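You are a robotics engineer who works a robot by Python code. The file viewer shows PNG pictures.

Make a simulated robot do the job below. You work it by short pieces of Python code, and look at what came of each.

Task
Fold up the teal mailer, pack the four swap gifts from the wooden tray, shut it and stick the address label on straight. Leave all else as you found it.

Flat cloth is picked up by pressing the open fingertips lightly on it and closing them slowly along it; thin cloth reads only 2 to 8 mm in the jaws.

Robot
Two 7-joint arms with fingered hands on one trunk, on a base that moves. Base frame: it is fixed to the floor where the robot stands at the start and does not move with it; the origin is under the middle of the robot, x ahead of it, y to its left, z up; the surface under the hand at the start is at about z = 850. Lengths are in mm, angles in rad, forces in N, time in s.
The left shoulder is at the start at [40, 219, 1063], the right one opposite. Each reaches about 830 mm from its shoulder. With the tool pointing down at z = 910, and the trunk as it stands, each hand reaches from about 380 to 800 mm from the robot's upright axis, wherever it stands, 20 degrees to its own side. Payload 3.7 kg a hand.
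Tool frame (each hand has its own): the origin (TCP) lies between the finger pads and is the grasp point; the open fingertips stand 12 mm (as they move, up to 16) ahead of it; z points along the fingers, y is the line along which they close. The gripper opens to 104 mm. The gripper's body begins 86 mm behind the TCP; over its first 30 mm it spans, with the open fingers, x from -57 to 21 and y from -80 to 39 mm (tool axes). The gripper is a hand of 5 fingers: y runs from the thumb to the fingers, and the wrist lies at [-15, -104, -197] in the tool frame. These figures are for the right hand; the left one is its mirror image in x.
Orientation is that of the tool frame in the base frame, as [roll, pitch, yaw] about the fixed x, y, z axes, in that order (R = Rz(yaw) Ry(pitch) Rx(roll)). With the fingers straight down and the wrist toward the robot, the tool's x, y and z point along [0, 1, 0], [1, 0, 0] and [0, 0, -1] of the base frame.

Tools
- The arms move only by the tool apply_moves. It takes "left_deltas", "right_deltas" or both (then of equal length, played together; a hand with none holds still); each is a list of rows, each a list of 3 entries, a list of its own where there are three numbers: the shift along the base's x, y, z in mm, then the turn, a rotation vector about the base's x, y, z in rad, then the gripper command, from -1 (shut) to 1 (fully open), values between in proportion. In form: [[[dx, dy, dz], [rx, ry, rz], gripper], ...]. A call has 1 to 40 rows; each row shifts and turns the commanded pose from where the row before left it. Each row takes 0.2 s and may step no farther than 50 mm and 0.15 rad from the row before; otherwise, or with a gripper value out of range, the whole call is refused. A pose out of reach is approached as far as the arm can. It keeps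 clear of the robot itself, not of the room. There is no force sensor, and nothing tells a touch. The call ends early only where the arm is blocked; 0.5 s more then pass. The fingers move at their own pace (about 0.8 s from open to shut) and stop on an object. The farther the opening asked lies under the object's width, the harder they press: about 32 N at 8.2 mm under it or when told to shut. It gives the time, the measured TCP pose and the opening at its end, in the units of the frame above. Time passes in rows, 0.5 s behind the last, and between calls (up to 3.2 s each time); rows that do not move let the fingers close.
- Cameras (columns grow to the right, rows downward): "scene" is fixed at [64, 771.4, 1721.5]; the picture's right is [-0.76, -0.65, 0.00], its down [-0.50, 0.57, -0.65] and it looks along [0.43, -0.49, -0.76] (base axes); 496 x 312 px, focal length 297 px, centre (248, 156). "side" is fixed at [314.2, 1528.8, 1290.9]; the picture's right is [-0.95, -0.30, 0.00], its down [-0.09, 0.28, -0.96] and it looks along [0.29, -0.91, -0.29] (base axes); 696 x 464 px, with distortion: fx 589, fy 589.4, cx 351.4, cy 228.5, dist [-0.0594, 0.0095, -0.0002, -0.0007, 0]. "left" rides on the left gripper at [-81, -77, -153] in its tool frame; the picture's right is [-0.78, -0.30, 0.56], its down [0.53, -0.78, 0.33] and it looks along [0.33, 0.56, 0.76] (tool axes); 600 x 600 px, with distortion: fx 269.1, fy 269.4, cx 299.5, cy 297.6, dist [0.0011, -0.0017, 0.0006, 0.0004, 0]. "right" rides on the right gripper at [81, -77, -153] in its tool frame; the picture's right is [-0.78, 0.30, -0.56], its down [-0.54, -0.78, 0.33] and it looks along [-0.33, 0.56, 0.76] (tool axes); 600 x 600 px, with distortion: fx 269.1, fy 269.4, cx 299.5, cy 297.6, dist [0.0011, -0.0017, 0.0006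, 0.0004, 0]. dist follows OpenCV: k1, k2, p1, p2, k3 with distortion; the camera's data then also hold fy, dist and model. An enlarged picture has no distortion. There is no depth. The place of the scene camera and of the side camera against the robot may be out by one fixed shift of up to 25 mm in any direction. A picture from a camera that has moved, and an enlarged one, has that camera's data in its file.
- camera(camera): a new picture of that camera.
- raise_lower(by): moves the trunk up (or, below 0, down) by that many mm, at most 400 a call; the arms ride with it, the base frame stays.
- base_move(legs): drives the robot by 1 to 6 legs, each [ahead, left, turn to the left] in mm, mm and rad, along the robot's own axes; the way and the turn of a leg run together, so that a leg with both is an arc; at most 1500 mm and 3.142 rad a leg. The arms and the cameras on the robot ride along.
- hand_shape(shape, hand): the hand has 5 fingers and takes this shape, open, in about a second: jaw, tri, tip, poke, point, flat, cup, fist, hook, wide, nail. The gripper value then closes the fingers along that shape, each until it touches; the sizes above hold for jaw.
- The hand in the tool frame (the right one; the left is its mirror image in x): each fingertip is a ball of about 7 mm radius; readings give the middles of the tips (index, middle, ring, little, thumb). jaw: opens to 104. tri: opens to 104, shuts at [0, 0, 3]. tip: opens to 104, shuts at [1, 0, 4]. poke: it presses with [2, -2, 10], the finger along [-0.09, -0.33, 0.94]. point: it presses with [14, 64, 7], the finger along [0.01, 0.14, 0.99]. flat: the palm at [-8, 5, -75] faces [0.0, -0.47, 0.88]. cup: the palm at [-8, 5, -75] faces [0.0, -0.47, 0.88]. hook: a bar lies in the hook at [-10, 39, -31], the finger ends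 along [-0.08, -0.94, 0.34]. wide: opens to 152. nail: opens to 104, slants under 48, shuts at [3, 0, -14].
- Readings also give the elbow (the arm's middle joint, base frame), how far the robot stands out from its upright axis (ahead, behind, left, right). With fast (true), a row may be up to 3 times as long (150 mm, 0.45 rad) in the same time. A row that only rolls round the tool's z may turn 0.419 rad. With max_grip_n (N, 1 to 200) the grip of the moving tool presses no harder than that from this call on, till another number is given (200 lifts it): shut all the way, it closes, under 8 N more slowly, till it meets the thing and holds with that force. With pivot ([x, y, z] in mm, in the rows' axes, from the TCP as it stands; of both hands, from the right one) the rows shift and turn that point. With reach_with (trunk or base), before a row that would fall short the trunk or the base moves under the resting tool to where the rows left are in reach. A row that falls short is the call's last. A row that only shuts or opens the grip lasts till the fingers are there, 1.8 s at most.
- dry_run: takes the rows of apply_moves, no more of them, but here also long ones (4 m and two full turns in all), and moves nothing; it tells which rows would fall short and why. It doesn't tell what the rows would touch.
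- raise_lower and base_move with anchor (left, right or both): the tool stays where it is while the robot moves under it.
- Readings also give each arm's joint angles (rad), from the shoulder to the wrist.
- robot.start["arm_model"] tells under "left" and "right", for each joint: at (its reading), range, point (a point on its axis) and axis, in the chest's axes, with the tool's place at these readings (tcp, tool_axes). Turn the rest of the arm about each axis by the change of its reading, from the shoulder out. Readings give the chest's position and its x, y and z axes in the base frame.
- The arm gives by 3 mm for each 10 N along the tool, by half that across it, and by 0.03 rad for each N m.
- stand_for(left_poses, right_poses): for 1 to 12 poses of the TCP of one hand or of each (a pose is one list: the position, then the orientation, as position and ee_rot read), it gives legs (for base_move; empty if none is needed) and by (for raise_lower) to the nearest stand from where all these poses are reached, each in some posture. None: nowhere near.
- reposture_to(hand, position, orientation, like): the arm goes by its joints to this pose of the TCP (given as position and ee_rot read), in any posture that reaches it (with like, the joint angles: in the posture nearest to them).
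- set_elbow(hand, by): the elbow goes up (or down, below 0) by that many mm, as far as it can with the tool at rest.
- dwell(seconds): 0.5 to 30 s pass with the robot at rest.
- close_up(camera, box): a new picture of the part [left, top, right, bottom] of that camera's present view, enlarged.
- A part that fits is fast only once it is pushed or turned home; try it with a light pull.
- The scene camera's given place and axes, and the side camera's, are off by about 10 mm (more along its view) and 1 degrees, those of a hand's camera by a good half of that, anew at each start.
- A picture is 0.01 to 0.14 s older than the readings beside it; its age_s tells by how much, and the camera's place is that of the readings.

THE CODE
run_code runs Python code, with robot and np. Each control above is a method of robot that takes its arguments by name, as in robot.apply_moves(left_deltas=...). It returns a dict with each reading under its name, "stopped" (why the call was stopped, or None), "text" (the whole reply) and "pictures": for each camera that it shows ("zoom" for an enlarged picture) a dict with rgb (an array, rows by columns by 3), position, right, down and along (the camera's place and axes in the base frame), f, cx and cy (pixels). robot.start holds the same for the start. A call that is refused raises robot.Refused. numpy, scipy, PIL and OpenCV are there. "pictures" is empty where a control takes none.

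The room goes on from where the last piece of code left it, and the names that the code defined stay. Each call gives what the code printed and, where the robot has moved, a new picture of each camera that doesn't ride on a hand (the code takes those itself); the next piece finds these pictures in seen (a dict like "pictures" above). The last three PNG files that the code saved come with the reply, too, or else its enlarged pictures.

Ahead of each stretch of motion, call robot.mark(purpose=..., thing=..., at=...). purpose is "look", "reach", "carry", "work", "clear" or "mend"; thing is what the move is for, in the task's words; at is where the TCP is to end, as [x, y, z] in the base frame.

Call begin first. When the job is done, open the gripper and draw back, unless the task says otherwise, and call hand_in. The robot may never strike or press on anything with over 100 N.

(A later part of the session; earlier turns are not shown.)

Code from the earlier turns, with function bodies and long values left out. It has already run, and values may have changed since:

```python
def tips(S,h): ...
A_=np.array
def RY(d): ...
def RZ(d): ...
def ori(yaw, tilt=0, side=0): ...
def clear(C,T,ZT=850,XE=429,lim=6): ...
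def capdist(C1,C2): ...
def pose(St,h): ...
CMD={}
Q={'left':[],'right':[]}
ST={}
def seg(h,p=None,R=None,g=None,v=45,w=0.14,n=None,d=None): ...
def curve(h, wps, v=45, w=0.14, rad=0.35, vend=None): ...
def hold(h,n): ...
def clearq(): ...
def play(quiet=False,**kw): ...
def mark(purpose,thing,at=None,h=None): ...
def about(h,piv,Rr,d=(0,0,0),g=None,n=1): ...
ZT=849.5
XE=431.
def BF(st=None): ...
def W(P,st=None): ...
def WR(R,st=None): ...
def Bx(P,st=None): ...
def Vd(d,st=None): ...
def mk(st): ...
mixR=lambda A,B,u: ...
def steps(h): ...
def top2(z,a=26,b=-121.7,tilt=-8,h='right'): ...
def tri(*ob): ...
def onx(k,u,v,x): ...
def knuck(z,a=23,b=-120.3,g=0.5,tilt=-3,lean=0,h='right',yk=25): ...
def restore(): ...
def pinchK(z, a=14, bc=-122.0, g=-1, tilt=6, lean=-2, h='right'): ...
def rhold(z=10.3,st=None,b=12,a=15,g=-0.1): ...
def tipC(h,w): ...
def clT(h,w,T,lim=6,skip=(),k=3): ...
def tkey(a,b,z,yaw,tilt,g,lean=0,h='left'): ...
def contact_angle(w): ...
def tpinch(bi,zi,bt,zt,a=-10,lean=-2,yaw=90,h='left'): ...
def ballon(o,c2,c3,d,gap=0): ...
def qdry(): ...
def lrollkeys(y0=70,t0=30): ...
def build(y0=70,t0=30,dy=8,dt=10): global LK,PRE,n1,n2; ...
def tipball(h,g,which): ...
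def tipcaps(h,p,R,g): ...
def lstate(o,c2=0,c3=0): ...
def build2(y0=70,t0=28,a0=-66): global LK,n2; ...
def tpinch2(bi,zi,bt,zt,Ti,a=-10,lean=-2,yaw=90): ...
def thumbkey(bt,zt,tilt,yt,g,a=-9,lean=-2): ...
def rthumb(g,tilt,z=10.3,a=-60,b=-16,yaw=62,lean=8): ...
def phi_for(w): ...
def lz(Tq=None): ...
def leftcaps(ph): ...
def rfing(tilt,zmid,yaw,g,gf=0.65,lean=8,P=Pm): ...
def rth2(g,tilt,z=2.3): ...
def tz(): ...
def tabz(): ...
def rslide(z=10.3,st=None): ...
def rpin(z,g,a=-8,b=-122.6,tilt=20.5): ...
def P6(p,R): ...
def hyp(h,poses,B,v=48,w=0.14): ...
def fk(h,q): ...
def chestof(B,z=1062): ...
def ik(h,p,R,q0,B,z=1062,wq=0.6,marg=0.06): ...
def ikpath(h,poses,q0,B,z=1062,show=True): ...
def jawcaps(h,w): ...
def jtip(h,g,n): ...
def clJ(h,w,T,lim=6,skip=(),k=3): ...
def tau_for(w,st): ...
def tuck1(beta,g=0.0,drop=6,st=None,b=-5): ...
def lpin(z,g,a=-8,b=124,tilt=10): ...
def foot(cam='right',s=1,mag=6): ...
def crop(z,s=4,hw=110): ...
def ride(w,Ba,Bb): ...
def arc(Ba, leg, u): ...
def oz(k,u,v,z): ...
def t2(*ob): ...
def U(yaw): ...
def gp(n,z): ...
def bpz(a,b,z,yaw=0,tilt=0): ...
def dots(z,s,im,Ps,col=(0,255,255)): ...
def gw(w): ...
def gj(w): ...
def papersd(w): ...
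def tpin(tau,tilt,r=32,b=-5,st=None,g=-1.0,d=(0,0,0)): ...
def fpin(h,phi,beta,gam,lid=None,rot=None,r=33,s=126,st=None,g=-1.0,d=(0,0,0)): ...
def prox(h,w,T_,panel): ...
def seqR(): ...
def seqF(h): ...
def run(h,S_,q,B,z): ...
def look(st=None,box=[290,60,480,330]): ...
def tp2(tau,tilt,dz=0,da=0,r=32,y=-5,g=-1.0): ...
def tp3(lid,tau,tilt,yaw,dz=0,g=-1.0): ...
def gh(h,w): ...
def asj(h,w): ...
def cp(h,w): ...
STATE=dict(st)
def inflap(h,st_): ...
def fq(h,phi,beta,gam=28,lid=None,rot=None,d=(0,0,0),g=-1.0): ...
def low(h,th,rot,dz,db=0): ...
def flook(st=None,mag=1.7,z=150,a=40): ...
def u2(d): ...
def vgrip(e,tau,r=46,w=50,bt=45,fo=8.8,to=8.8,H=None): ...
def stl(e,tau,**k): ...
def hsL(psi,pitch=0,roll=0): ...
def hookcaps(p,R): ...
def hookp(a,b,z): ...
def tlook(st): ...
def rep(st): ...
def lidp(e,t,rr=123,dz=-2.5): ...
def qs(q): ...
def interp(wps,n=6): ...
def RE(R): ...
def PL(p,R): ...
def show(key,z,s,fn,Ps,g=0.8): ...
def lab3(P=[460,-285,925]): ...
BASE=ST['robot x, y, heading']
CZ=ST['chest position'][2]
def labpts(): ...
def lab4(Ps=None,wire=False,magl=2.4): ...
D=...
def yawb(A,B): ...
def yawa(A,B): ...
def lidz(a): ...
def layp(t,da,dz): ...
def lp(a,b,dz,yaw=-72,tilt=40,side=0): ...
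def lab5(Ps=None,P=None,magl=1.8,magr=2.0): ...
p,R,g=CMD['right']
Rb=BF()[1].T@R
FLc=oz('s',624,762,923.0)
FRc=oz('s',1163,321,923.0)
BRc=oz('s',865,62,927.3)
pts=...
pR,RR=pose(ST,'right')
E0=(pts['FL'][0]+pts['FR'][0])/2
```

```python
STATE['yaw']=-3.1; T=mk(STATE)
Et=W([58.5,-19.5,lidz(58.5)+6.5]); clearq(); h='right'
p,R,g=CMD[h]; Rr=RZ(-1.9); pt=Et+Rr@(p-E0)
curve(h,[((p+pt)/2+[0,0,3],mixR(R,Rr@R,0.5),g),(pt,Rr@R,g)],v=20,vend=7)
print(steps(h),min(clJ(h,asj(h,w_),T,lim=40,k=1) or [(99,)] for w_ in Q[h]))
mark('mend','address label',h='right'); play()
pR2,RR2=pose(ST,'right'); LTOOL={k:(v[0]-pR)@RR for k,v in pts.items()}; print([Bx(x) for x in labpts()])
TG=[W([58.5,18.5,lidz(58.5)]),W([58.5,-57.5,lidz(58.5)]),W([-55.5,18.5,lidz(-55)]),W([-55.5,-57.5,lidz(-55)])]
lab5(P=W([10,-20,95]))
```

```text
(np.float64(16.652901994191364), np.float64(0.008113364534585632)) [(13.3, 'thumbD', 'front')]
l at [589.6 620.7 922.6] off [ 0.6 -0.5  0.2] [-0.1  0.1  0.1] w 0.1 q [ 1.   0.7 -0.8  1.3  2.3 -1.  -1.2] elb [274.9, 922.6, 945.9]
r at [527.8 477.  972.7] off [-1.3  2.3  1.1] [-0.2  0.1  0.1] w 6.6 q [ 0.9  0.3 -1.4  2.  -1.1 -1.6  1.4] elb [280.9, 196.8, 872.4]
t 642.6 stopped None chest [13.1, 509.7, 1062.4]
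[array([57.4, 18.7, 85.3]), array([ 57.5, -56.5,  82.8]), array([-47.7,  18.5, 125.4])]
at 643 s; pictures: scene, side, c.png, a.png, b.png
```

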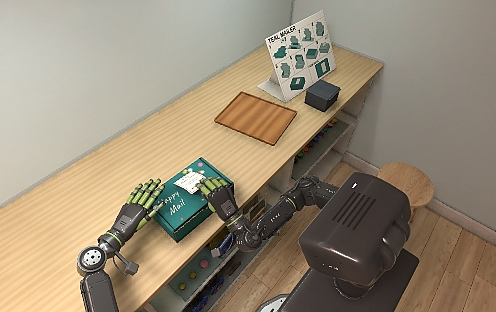

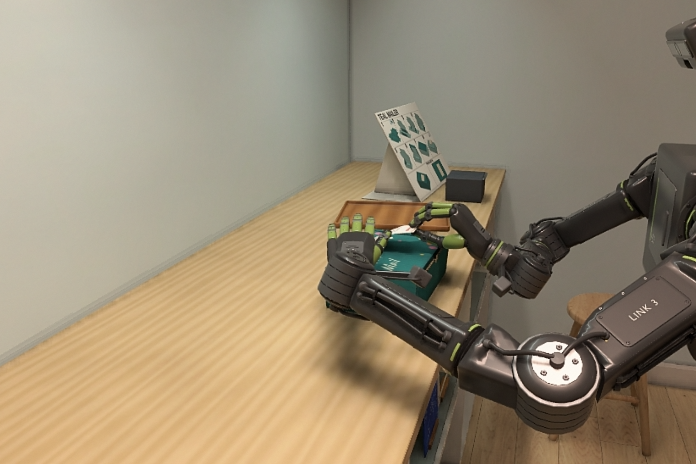

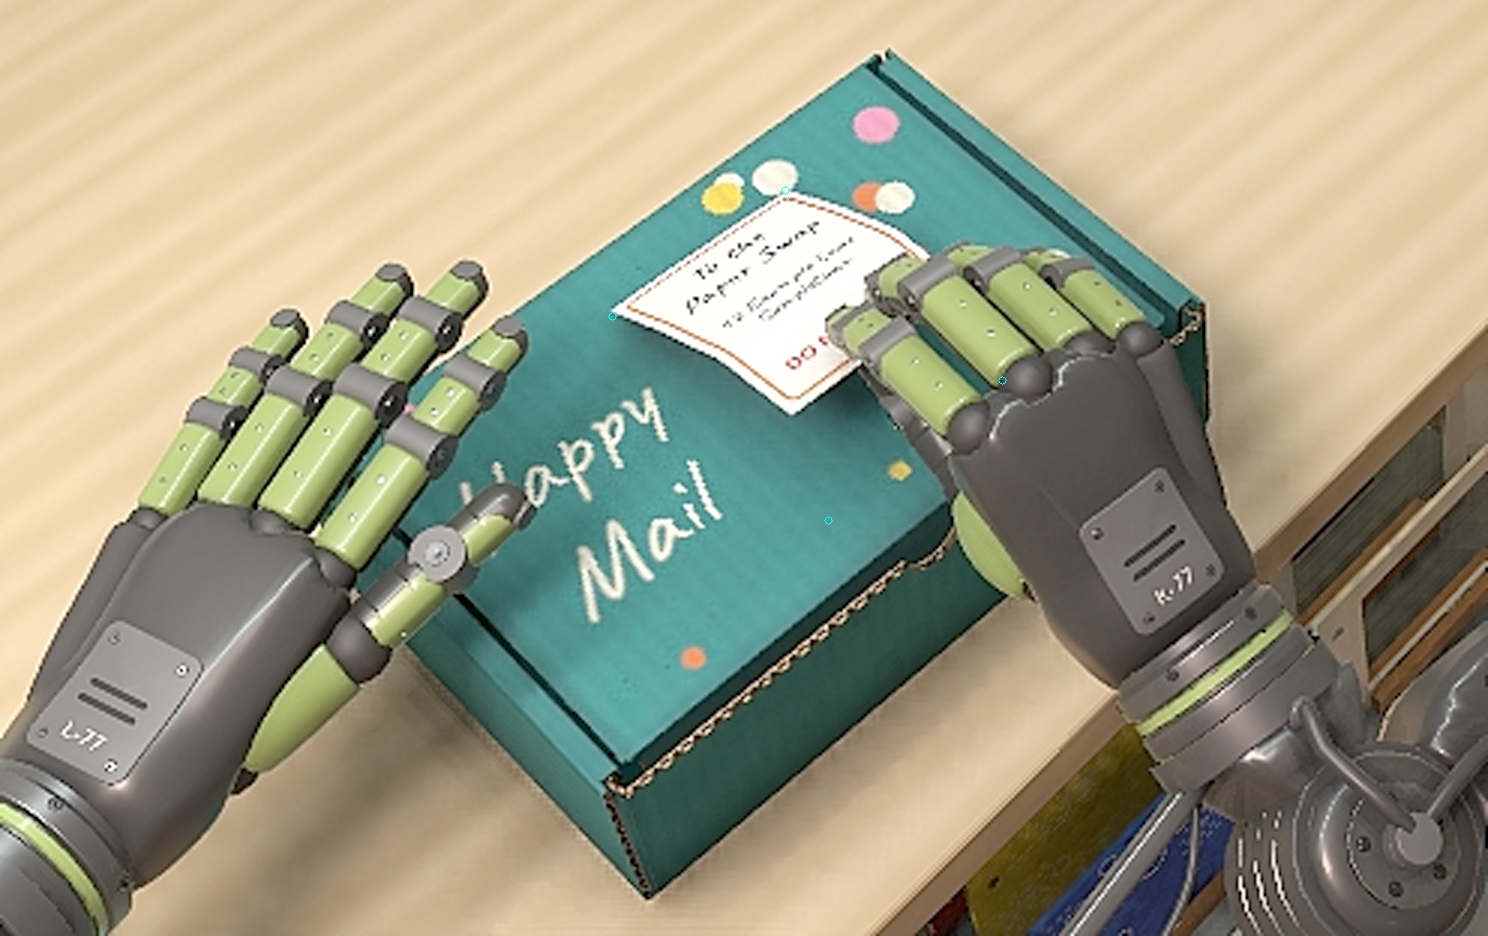

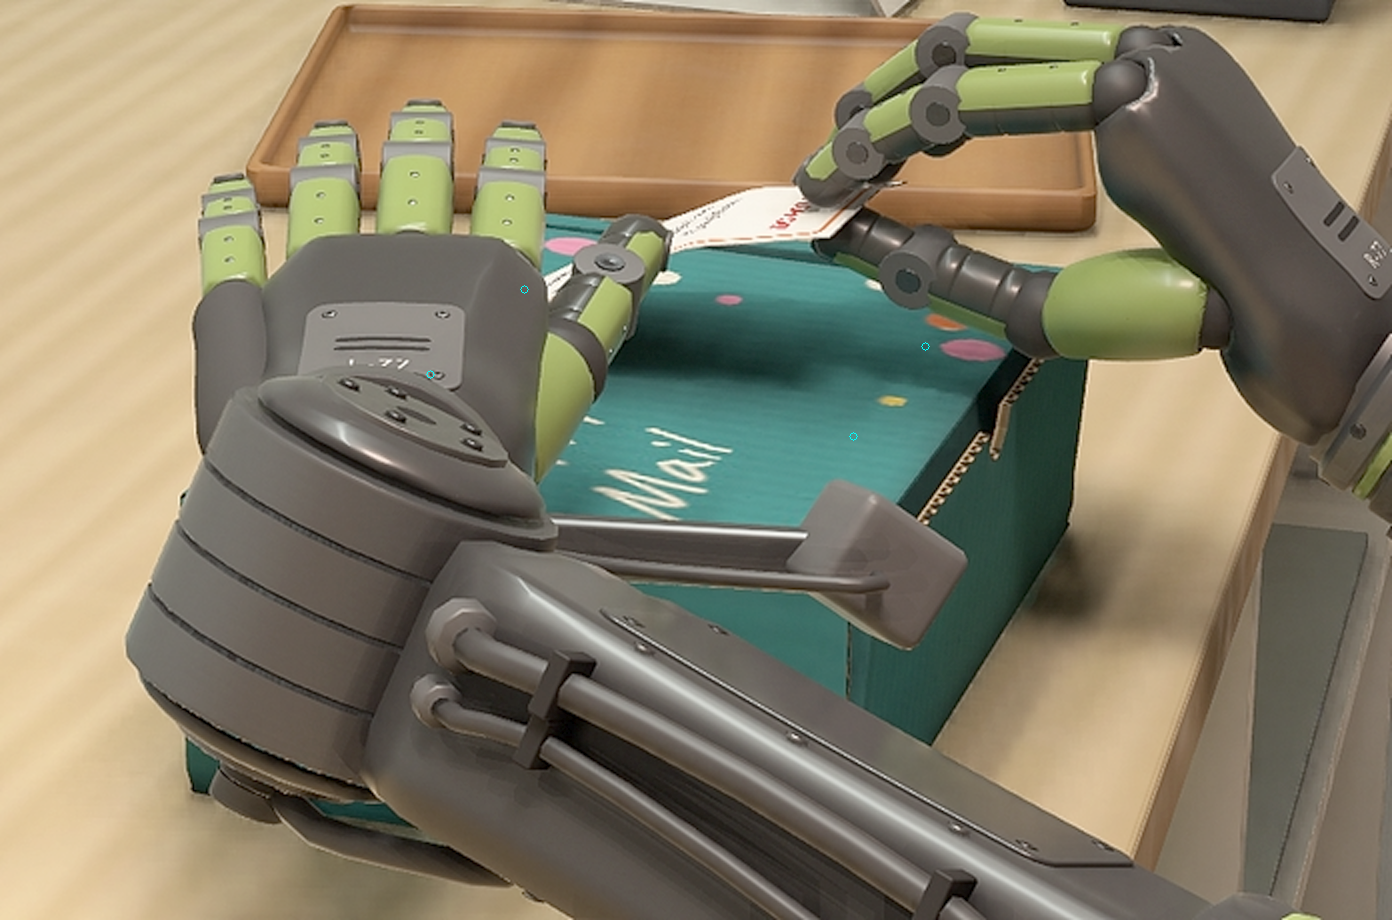

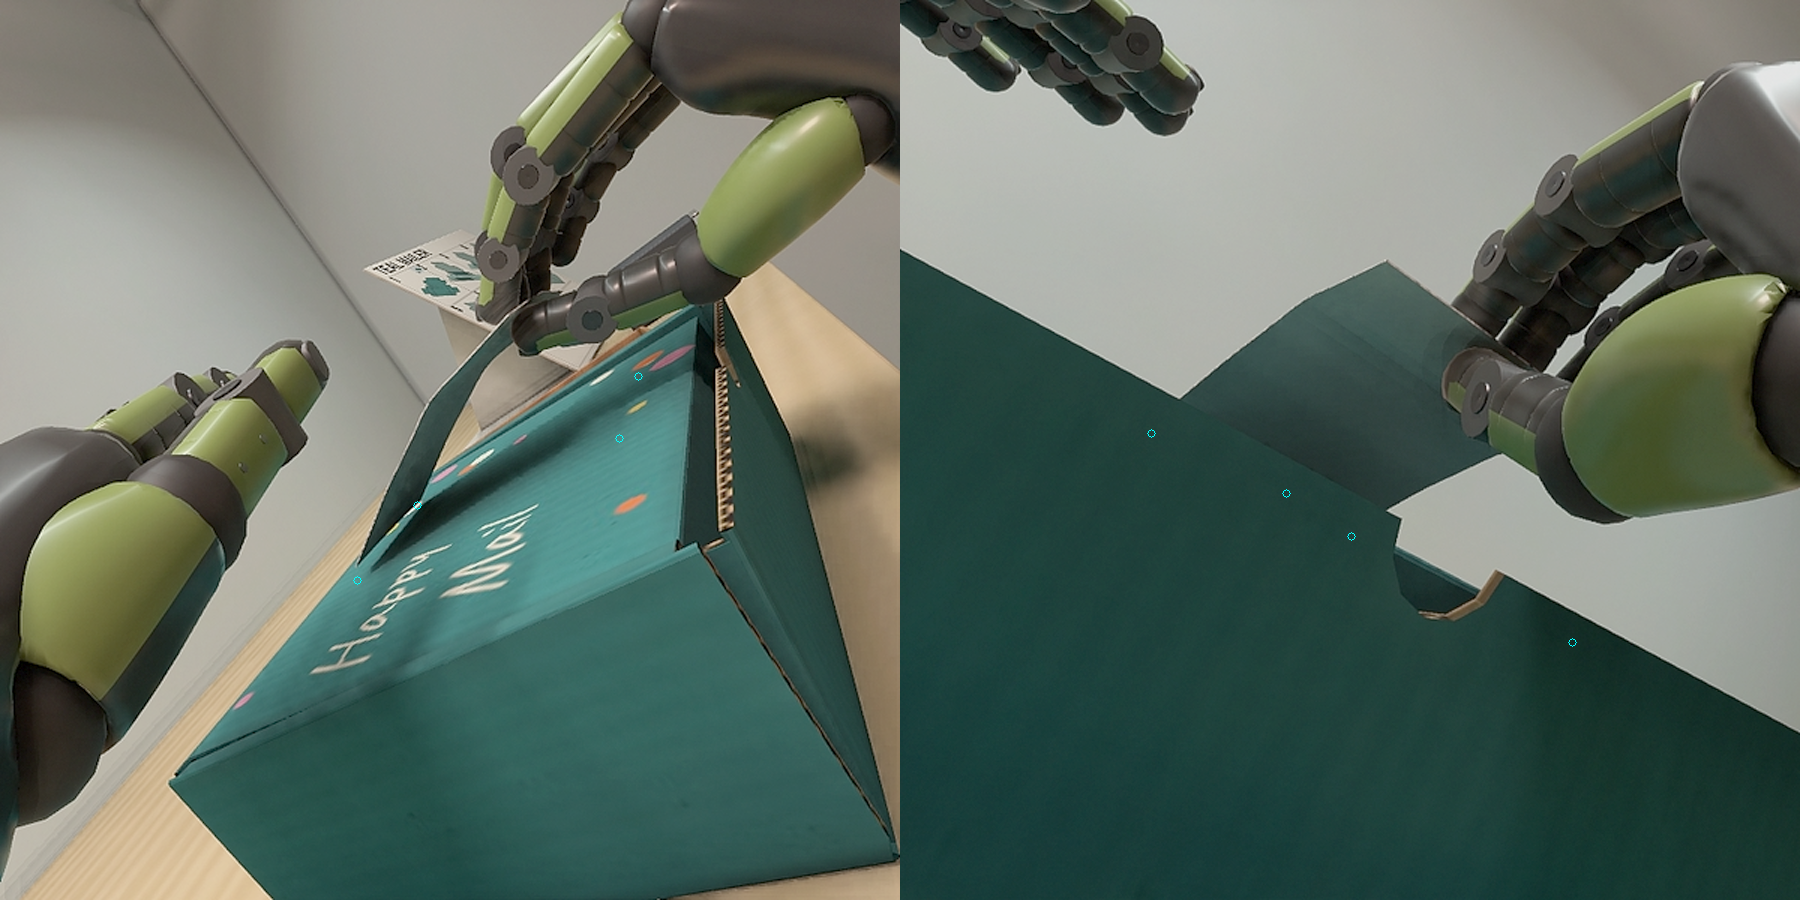

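```python
pts={'FL':t2(('s',612,311),('l',358,566)),'FR':t2(('s',790,192),('l',416,497)),'NL':t2(('s',792,416),('z1',830,237),('r',487,260))}
for k,(P,e) in pts.items(): print(k,Bx(P),e)
print('far edge',yawb(pts['FL'][0],pts['FR'][0]),'left side',yawa(pts['FL'][0],pts['NL'][0]))
pR,RR=pose(ST,'right'); pc,Rc,g=CMD['right']; off=pR-pc; E0=(pts['FL'][0]+pts['FR'][0])/2; rel=Bx(pR)-Bx(E0); print(rel)
Eb=A_([57.5,-19.5,lidz(57.5)]); Rb0=BF()[1].T@Rc; yb=Bx(pR)[1]+19.5
def layp(t,da,dz): return W(Eb+[da,yb,dz])-off*[1,1,0], WR(RY(81-t)@Rb0)
clearq(); h='right'
for t,da,dz in [(81,-98.5,42),(81,-98.7,38.5),(77.5,-99.6,35.7),(74,-100.3,33),(70.5,-100.9,30.2),(67,-101.3,27.5),(64,-101.3,25.2),(61,-101.2,23),(58,-100.8,21.2),(55,-100.2,19.8),(52,-99.4,19)]:
    p,R=layp(t,da,dz); seg(h,p,R,None,n=1)
print(steps(h),[clJ(h,asj(h,w_),T,lim=40,k=1) for w_ in Q[h][::2]],qdry())
```

```text
FL [55.4 18.1 82.3] 1.2
FR [ 54.8 -56.6  80.8] 0.7
NL [-47.8  18.2 125.7] 0.8
far edge -3.5332404490086575 left side -3.167506459353527
[-96.6   0.   41.7]
(np.float64(3.5057096285916205), np.float64(0.06108652381980154)) [[(10.5, 'thumbD', 'front')], [(7.2, 'thumbD', 'front')], [(6.8, 'thumbD', 'front')], [(5.1, 'thumbD', 'lid')], [(3.7, 'thumbD', 'lid')], [(4.1, 'thumbD', 'lid')]] every row is in reach
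at 643 s; pictures: scene, side
```

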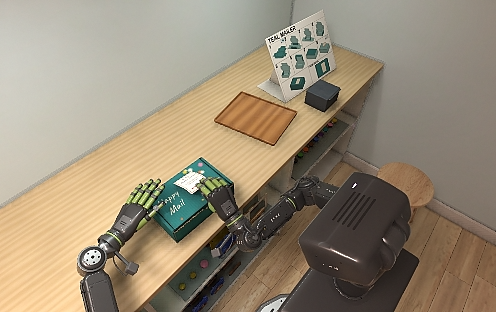

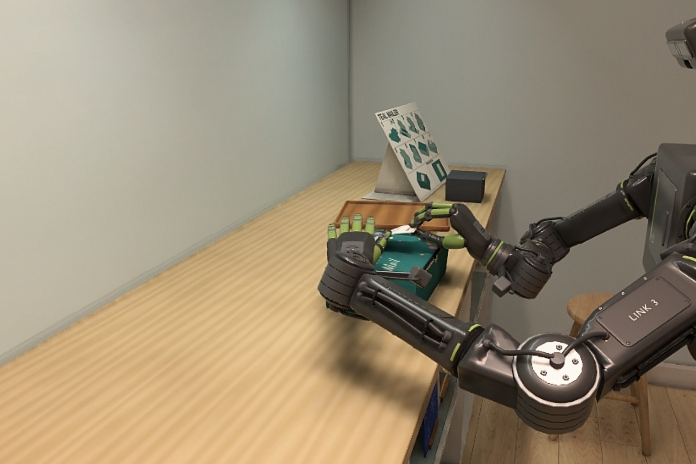

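```python
Eb=A_([56.5,-19.5,lidz(56.5)]); clearq()
for t,da,dz in [(81,-97.3,42.5),(80.5,-98,39),(77.5,-99.3,35.9),(74,-100.2,33),(70.5,-100.9,30.2),(67,-101.3,27.5),(64,-101.3,25.2),(61,-101.2,23),(58,-100.8,21.2),(55,-100.2,19.8),(52,-99.4,19)]:
    p,R=layp(t,da,dz); seg(h,p,R,None,n=1)
mark('mend','address label',h='right'); play()
print(Bx(A_(ST['right_position'])),Bx(tips(ST,'right')))
TG=[W([a,b,lidz(a)]) for a in (56.5,18.5,-19.5,-57.5) for b in (18.5,-57.5)]
lab5(P=W([5,-20,85]),magl=2.4,magr=2.6)
```

```text
l at [589.6 620.7 922.7] off [ 0.6 -0.5  0.3] [-0.1  0.1  0.1] w 0.1 q [ 1.   0.7 -0.8  1.3  2.3 -1.  -1.2] elb [278.6, 923.0, 944.4]
r at [528.  476.8 946.2] off [0.2 2.  0.5] [-0.1  0.1 -0. ] w 6.5 q [ 0.9  0.3 -1.2  2.1 -0.6 -1.7  1.1] elb [290.5, 213.6, 876.0]
t 645.2 stopped None chest [13.0, 509.9, 1062.0]
[-41.3 -19.4  96.7] [[-34.2 -13.9 100.9]
 [-33.6 -30.1 101.2]
 [-40.2 -47.8 101.6]
 [-49.8 -61.7 110.7]
 [-44.5 -18.4  89.7]]
at 645 s; pictures: scene, side, c.png, a.png, b.png
```

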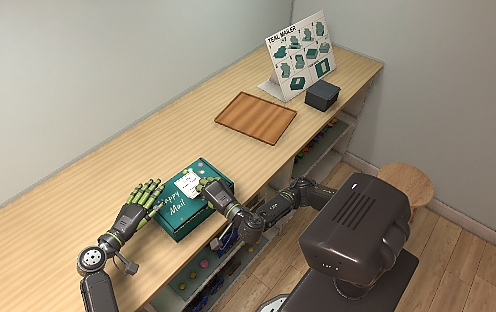

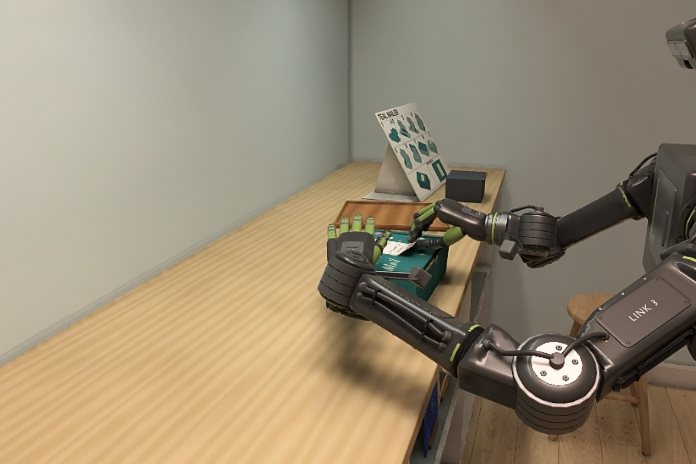

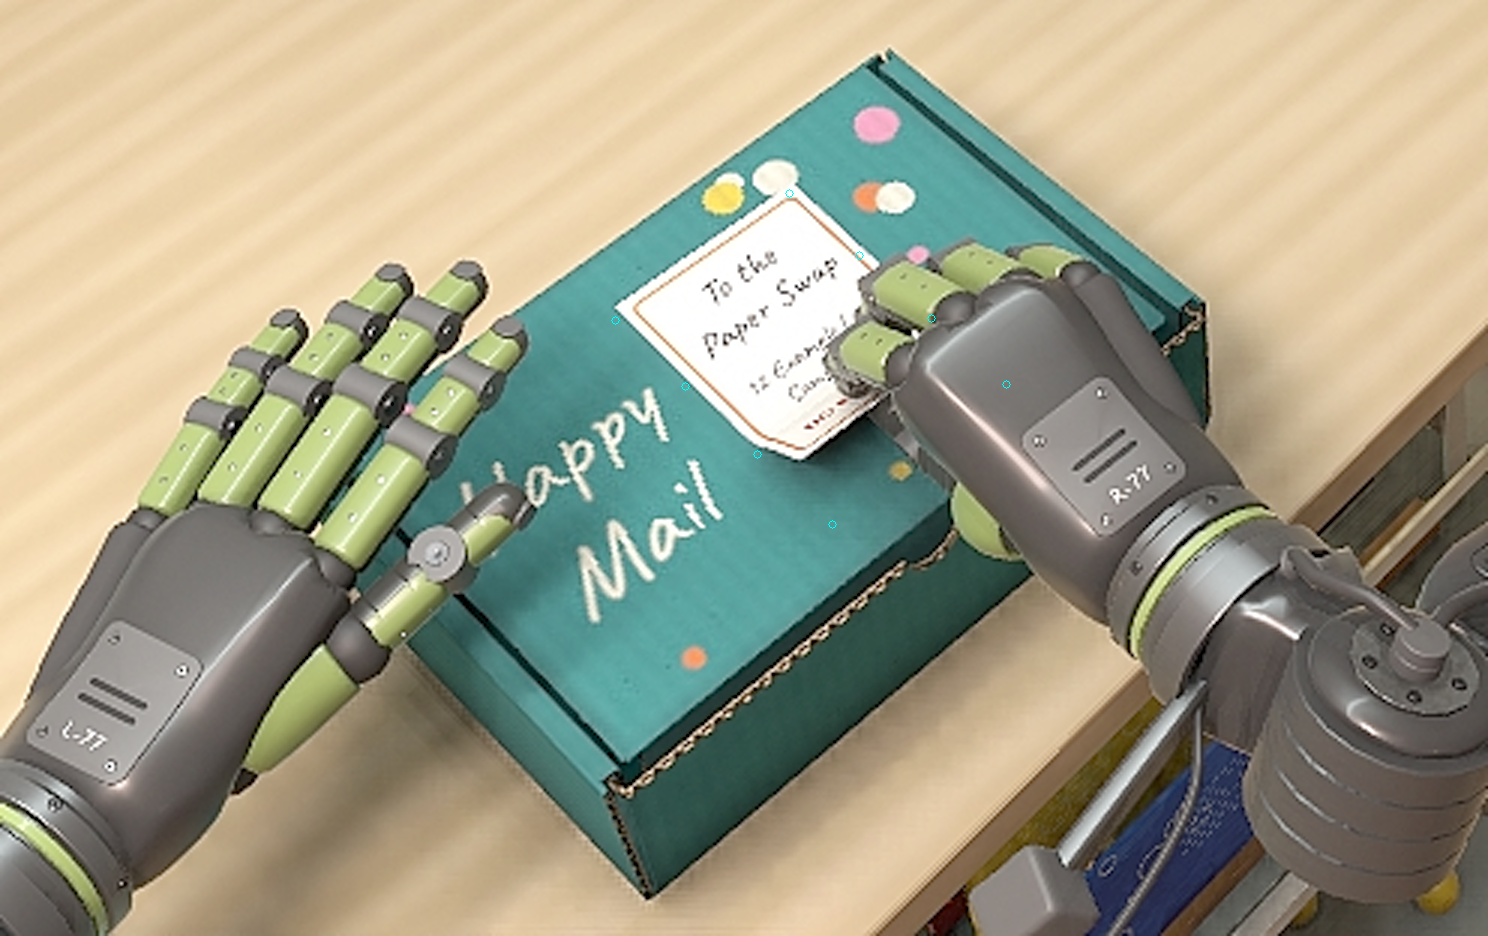

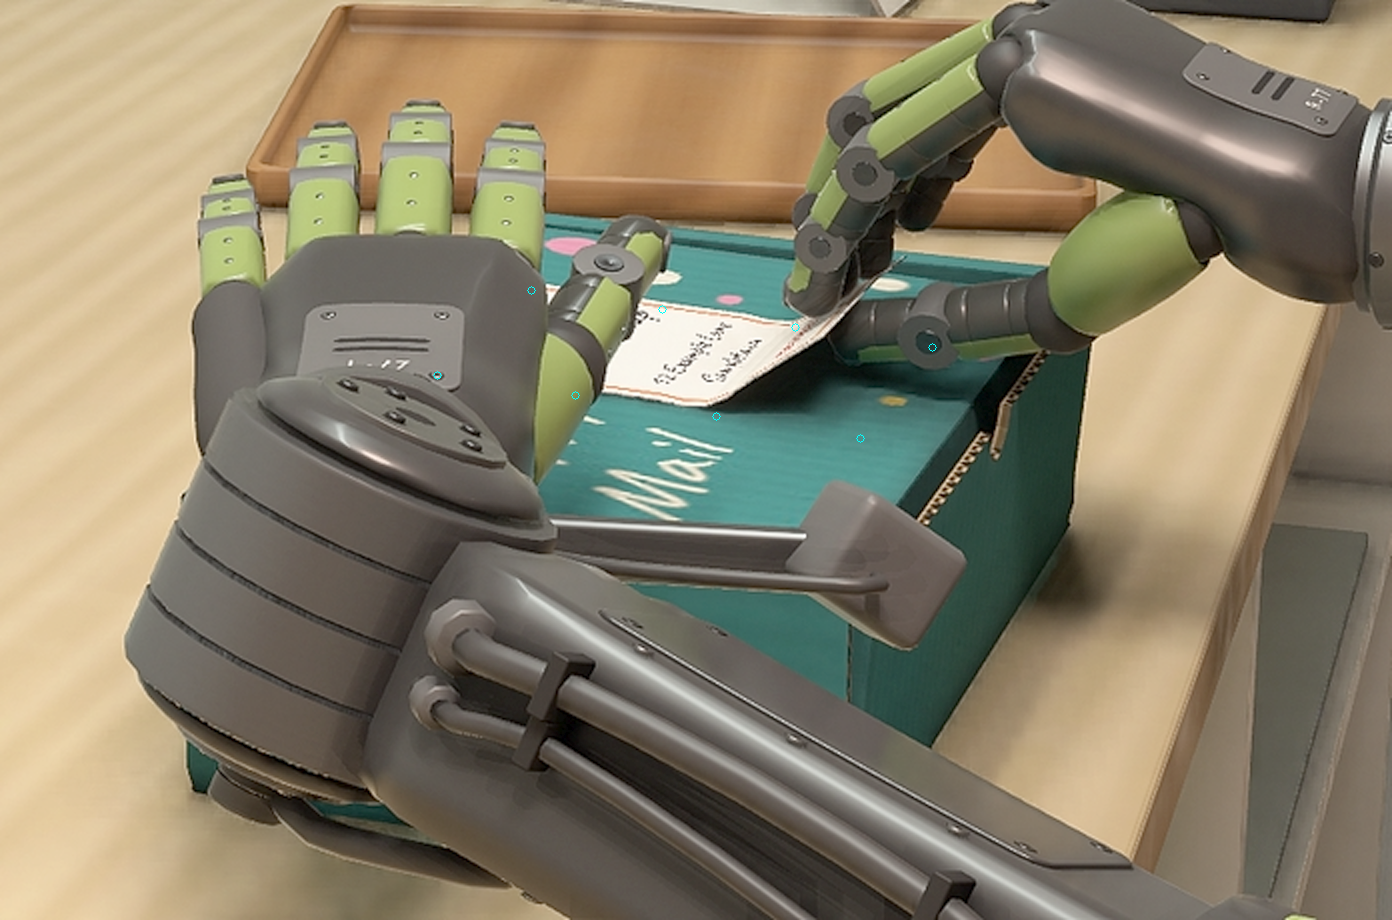

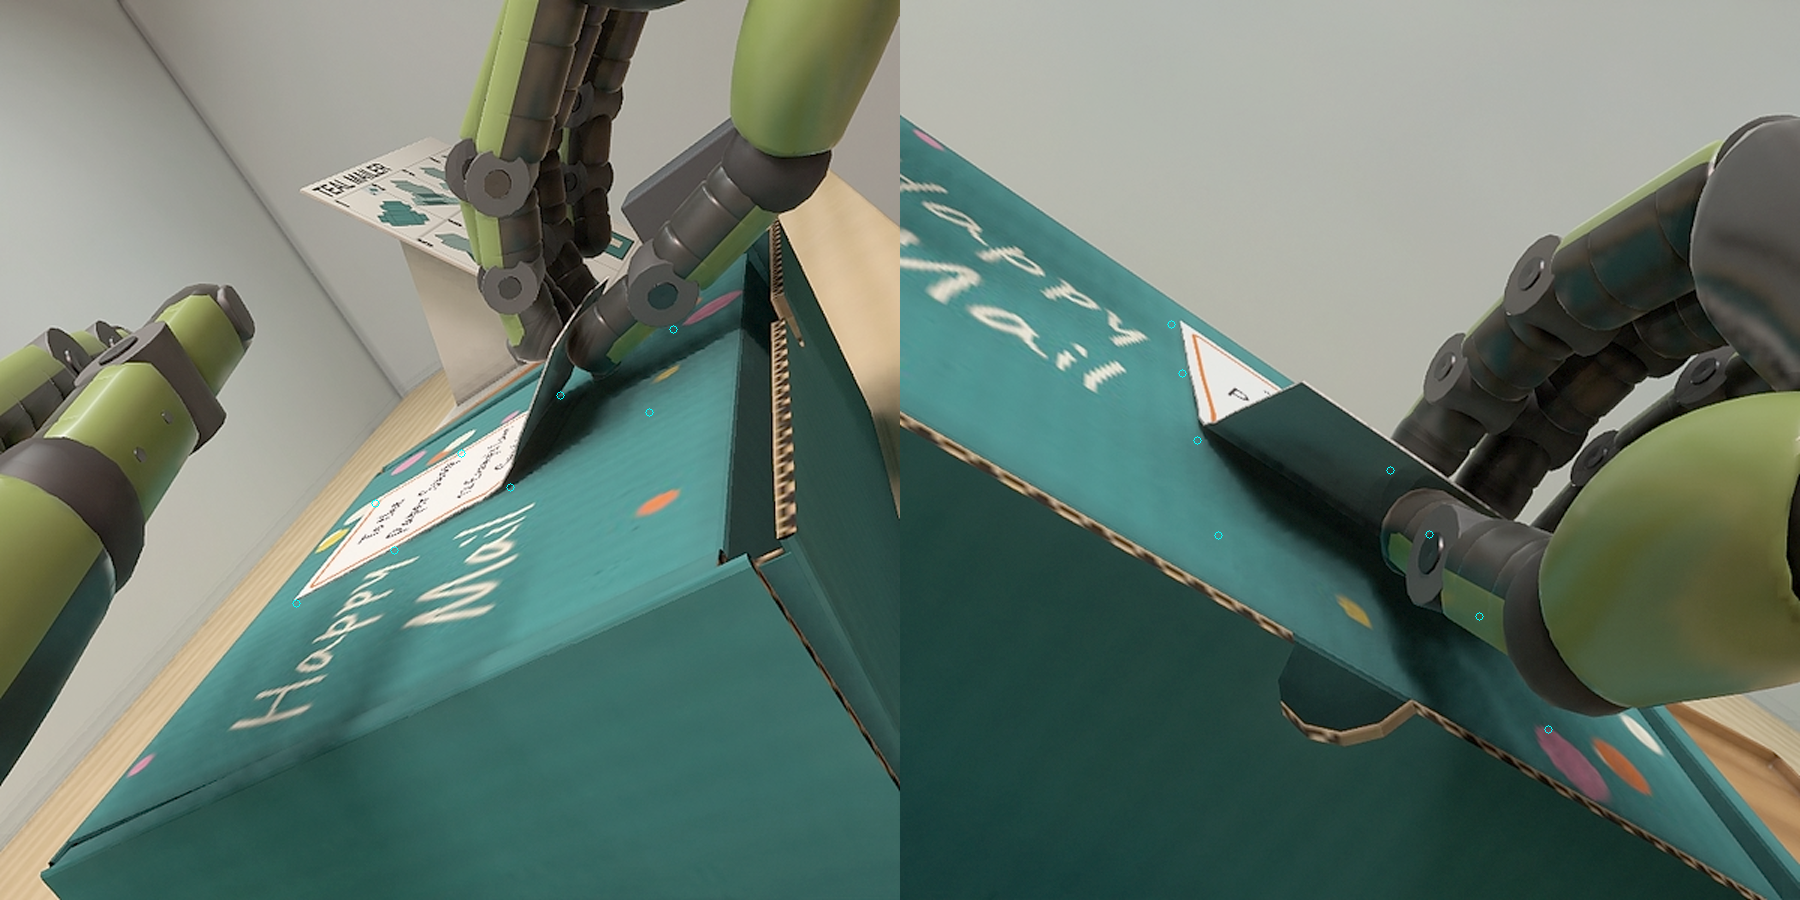

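```python
def onlid(k,u,v,dz=0.5):
    z=926
    for _ in range(4): P=oz(k,u,v,z); z=ZT+lidz(Bx(P)[0])+dz
    return P
A1,A2,A3=onlid('s',614,307),onlid('s',791,184),onlid('s',750,439,1.5)
print(Bx(A1),Bx(A2),Bx(A3),'far edge',yawb(A1,A2),'left edge',yawa(A1,A3), 'lid front edge',yawb(onlid('s',624,762,0),onlid('s',1163,321,0)),'lid back',yawb(onlid('s',530,299,0),onlid('s',865,62,0)))
FT=A_(ST['left_fingertips'])
def flatcaps(p,R):
    kn=A_([[-9,22,-87],[11,26,-92],[29,23,-87],[45,16,-82]],float); mb=A_([[-4,-45,-128],[12,-45,-128],[26,-45,-128],[39,-45,-128]],float); C=[]
    for i,n in enumerate(['index','middle','ring','little']):
        m=FT[i]*0.75+kn[i]*0.25
        C+=[(n,FT[i],m,7.5),(n+'P',m,kn[i],9.5),(n+'M',kn[i],mb[i],15)]
    C+=[('thumb',FT[4],A_([-38,0,-80.]),9),('thumbB',A_([-38,0,-80.]),A_([-15,-38,-105.]),17),('heel',A_([2,-42,-112.]),A_([35,-42,-112.]),20),('flange',A_([15,-68,-149.]),A_([15,-90,-178.]),36),('wrist',A_([15,-104,-197.]),A_([15,-104,-197.]),58),('cam',A_([-86,-86,-165.]),A_([-86,-86,-165.]),24)]
    return [(n,p+R@a,p+R@b,r) for n,a,b,r in C]
def fp(a,b,dz,yaw=-85,tilt=12,side=3):
    R=ori(yaw,tilt,side); return W(A_([a,b,lidz(a)+7.6+dz])-R@FT[1]),WR(R),1.0
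CR=jawcaps('right',(*pose(ST,'right'),-1)); q=A_(ST['left_joint angles'])
for b in (-38,-6):
    w_=fp(30,b,0); tp=Bx(w_[0]+FT@w_[1].T); print(tp,(tp[:,2]-7.6-lidz(tp[:,0])))
    C=flatcaps(w_[0],w_[1]); q,er=ik('left',w_[0],w_[1],q,BASE,CZ); print(qs(q),er,capdist(C,CR),[(round(float(a),1),b_,c) for a,b_,c in clear(C,T,ZT,XE,lim=18)][:7])
clearq(); curve('left',[fp(40,20,42,yaw=-80,tilt=22),fp(31,-38,14),fp(31,-38,4)],v=30,w=0.1,vend=8)
print(len(Q['left']),steps('left'),qdry(),[round(float(capdist(flatcaps(w_[0],w_[1]),CR)[0])) for w_ in Q['left']])
print([Bx(w_[0]+w_[1]@FT[4]) for w_ in Q['left']])
```

```text
[60.8 15.7 77.9] [ 58.8 -60.5  77.8] [-14.3  17.   76.6] far edge -4.609473837847005 left edge -4.088953992777661 lid front edge -3.215007341664745 lid back -3.4109429259184045
[[  5.9 -30.1  86.7]
 [ 30.  -38.   84.1]
 [ 50.5 -26.   87.2]
 [ 69.9  -0.7  95.2]
 [-28.1  10.3  97.8]] [ 3.4 -0.   2.6  9.9 15.5]
[ 1.32  0.48 -1.09  1.18  1.87 -1.24 -0.96] 0.0014825887631125763 (np.float64(8.3), 'thumb', 'index') [(0.0, 'middle', 'lid'), (2.6, 'ring', 'lid'), (3.4, 'index', 'lid'), (10.0, 'little', 'lid'), (11.6, 'middleP', 'lid'), (12.3, 'ringP', 'lid'), (12.6, 'indexP', 'lid')]
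[[  5.9   1.9  86.7]
 [ 30.   -6.   84.1]
 [ 50.5   6.   87.2]
 [ 69.9  31.3  95.2]
 [-28.1  42.3  97.8]] [ 3.4 -0.   2.6  9.9 15.5]
[ 1.3   0.53 -1.05  1.17  1.87 -1.29 -1.01] 0.0007983439290922627 (np.float64(29.3), 'index', 'index') [(0.0, 'middle', 'lid'), (2.6, 'ring', 'lid'), (3.4, 'index', 'lid'), (10.0, 'little', 'lid'), (11.6, 'middleP', 'lid'), (12.3, 'ringP', 'lid'), (12.6, 'indexP', 'lid')]
7 (np.float64(23.926685599561807), np.float64(0.09854670154724958)) every row is in reach [81, 70, 59, 47, 28, 10, 8]
[array([-23.5,  93.9, 142.5]), array([-22.9,  83. , 138.6]), array([-22.6,  72. , 134.1]), array([-23. ,  57.2, 128.2]), array([-25.2,  30.5, 119. ]), array([-26.9,  12.2, 112.2]), array([-27.1,  10.3, 101.8])]
at 645 s; pictures: scene, side
```

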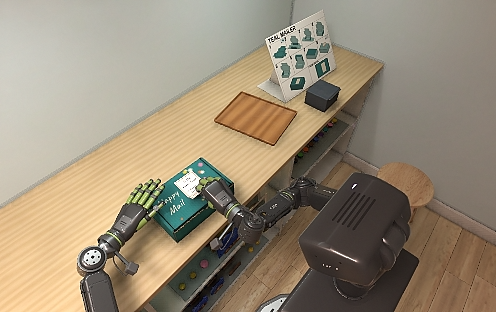

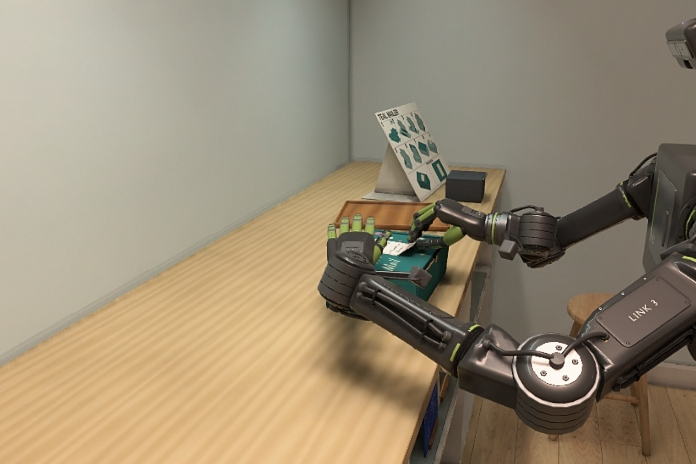

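```python
def fp(a,b,dz,yaw=-90,tilt=13,side=4):
    R=ori(yaw,tilt,side); return W(A_([a,b,lidz(a)+7.6+dz])-R@FT[1]),WR(R),1.0
w_=fp(32,-37,0); tp=Bx(w_[0]+FT@w_[1].T); print(tp,(tp[:,2]-7.6-lidz(tp[:,0])))
clearq(); curve('left',[fp(40,20,42,yaw=-83,tilt=22),fp(32,-37,14),fp(32,-37,3)],v=30,w=0.1,vend=8)
for dz in (-1,-5,-8): w_=fp(32,-37,dz); seg('left',w_[0],w_[1],None,n=1)
q=A_(ST['left_joint angles'])
for w_ in Q['left']: q,er=ik('left',w_[0],w_[1],q,BASE,CZ)
print(qs(q),er,len(Q['left']),steps('left'),qdry(),[round(float(capdist(flatcaps(w_[0],w_[1]),CR)[0])) for w_ in Q['left']])
```

```text
[[  8.6 -27.1  86.2]
 [ 32.  -37.   84.1]
 [ 53.4 -26.7  87.5]
 [ 74.7  -3.   95.4]
 [-22.1  16.2  96. ]] [ 2.8  0.   2.7 10.  13.5]
[ 1.29  0.4  -1.    1.03  1.85 -1.33 -1.12] 0.0008134382516901754 11 (np.float64(20.639528599563725), np.float64(0.08889665143049522)) every row is in reach [83, 73, 64, 55, 41, 29, 16, 16, 16, 17, 18]
at 645 s; pictures: scene, side
```

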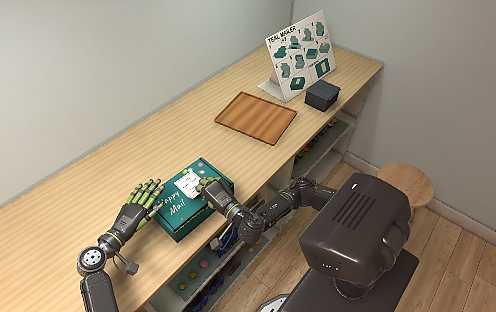

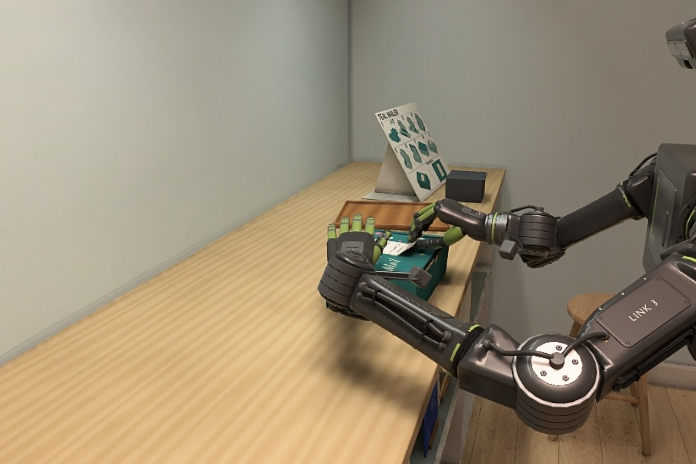

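```python
clearq(); curve('left',[fp(40,20,42,yaw=-83,tilt=22),fp(32,-40,14),fp(32,-40,3)],v=30,w=0.1,vend=8)
for dz in (-1,-5,-8.5): w_=fp(32,-40,dz); seg('left',w_[0],w_[1],None,n=1)
hold('left',2)
about('right',CMD['right'][0],RZ(0.9),d=Vd([-0.7,0.3,0]),n=2)
mark('work','address label',h='left'); play()
print(Bx(tips(ST,'left')),ST['left_fingertips'])
lab5(P=W([5,-20,85]),magl=2.0,magr=2.2)
```

```text
l at [596.3 549.8 885.4] off [ 0.3 -1.5  4. ] [-1.2  0.  -0.2] w 0.1 q [ 1.3  0.4 -1.1  1.   1.9 -1.3 -1.1] elb [349.2, 837.4, 1003.4]
r at [526.  476.8 947.8] off [-1.1  1.7  2.1] [-0.2  0.1 -0. ] w 6.5 q [ 0.9  0.3 -1.2  2.1 -0.5 -1.7  1.1] elb [290.7, 212.9, 878.4]
t 648.3 stopped None chest [12.9, 509.5, 1061.9]
[[ 10.5 -30.7  82.7]
 [ 32.6 -41.7  82.2]
 [ 54.1 -32.   85. ]
 [ 74.9  -6.6  92.2]
 [-20.3  12.2  92.9]] [[-10.4, 96.7, -24.7], [11.4, 107.2, -20.0], [33.2, 98.4, -23.6], [54.8, 75.4, -35.3], [-39.9, 57.7, -47.1]]
at 648 s; pictures: scene, side, c.png, a.png, b.png
```

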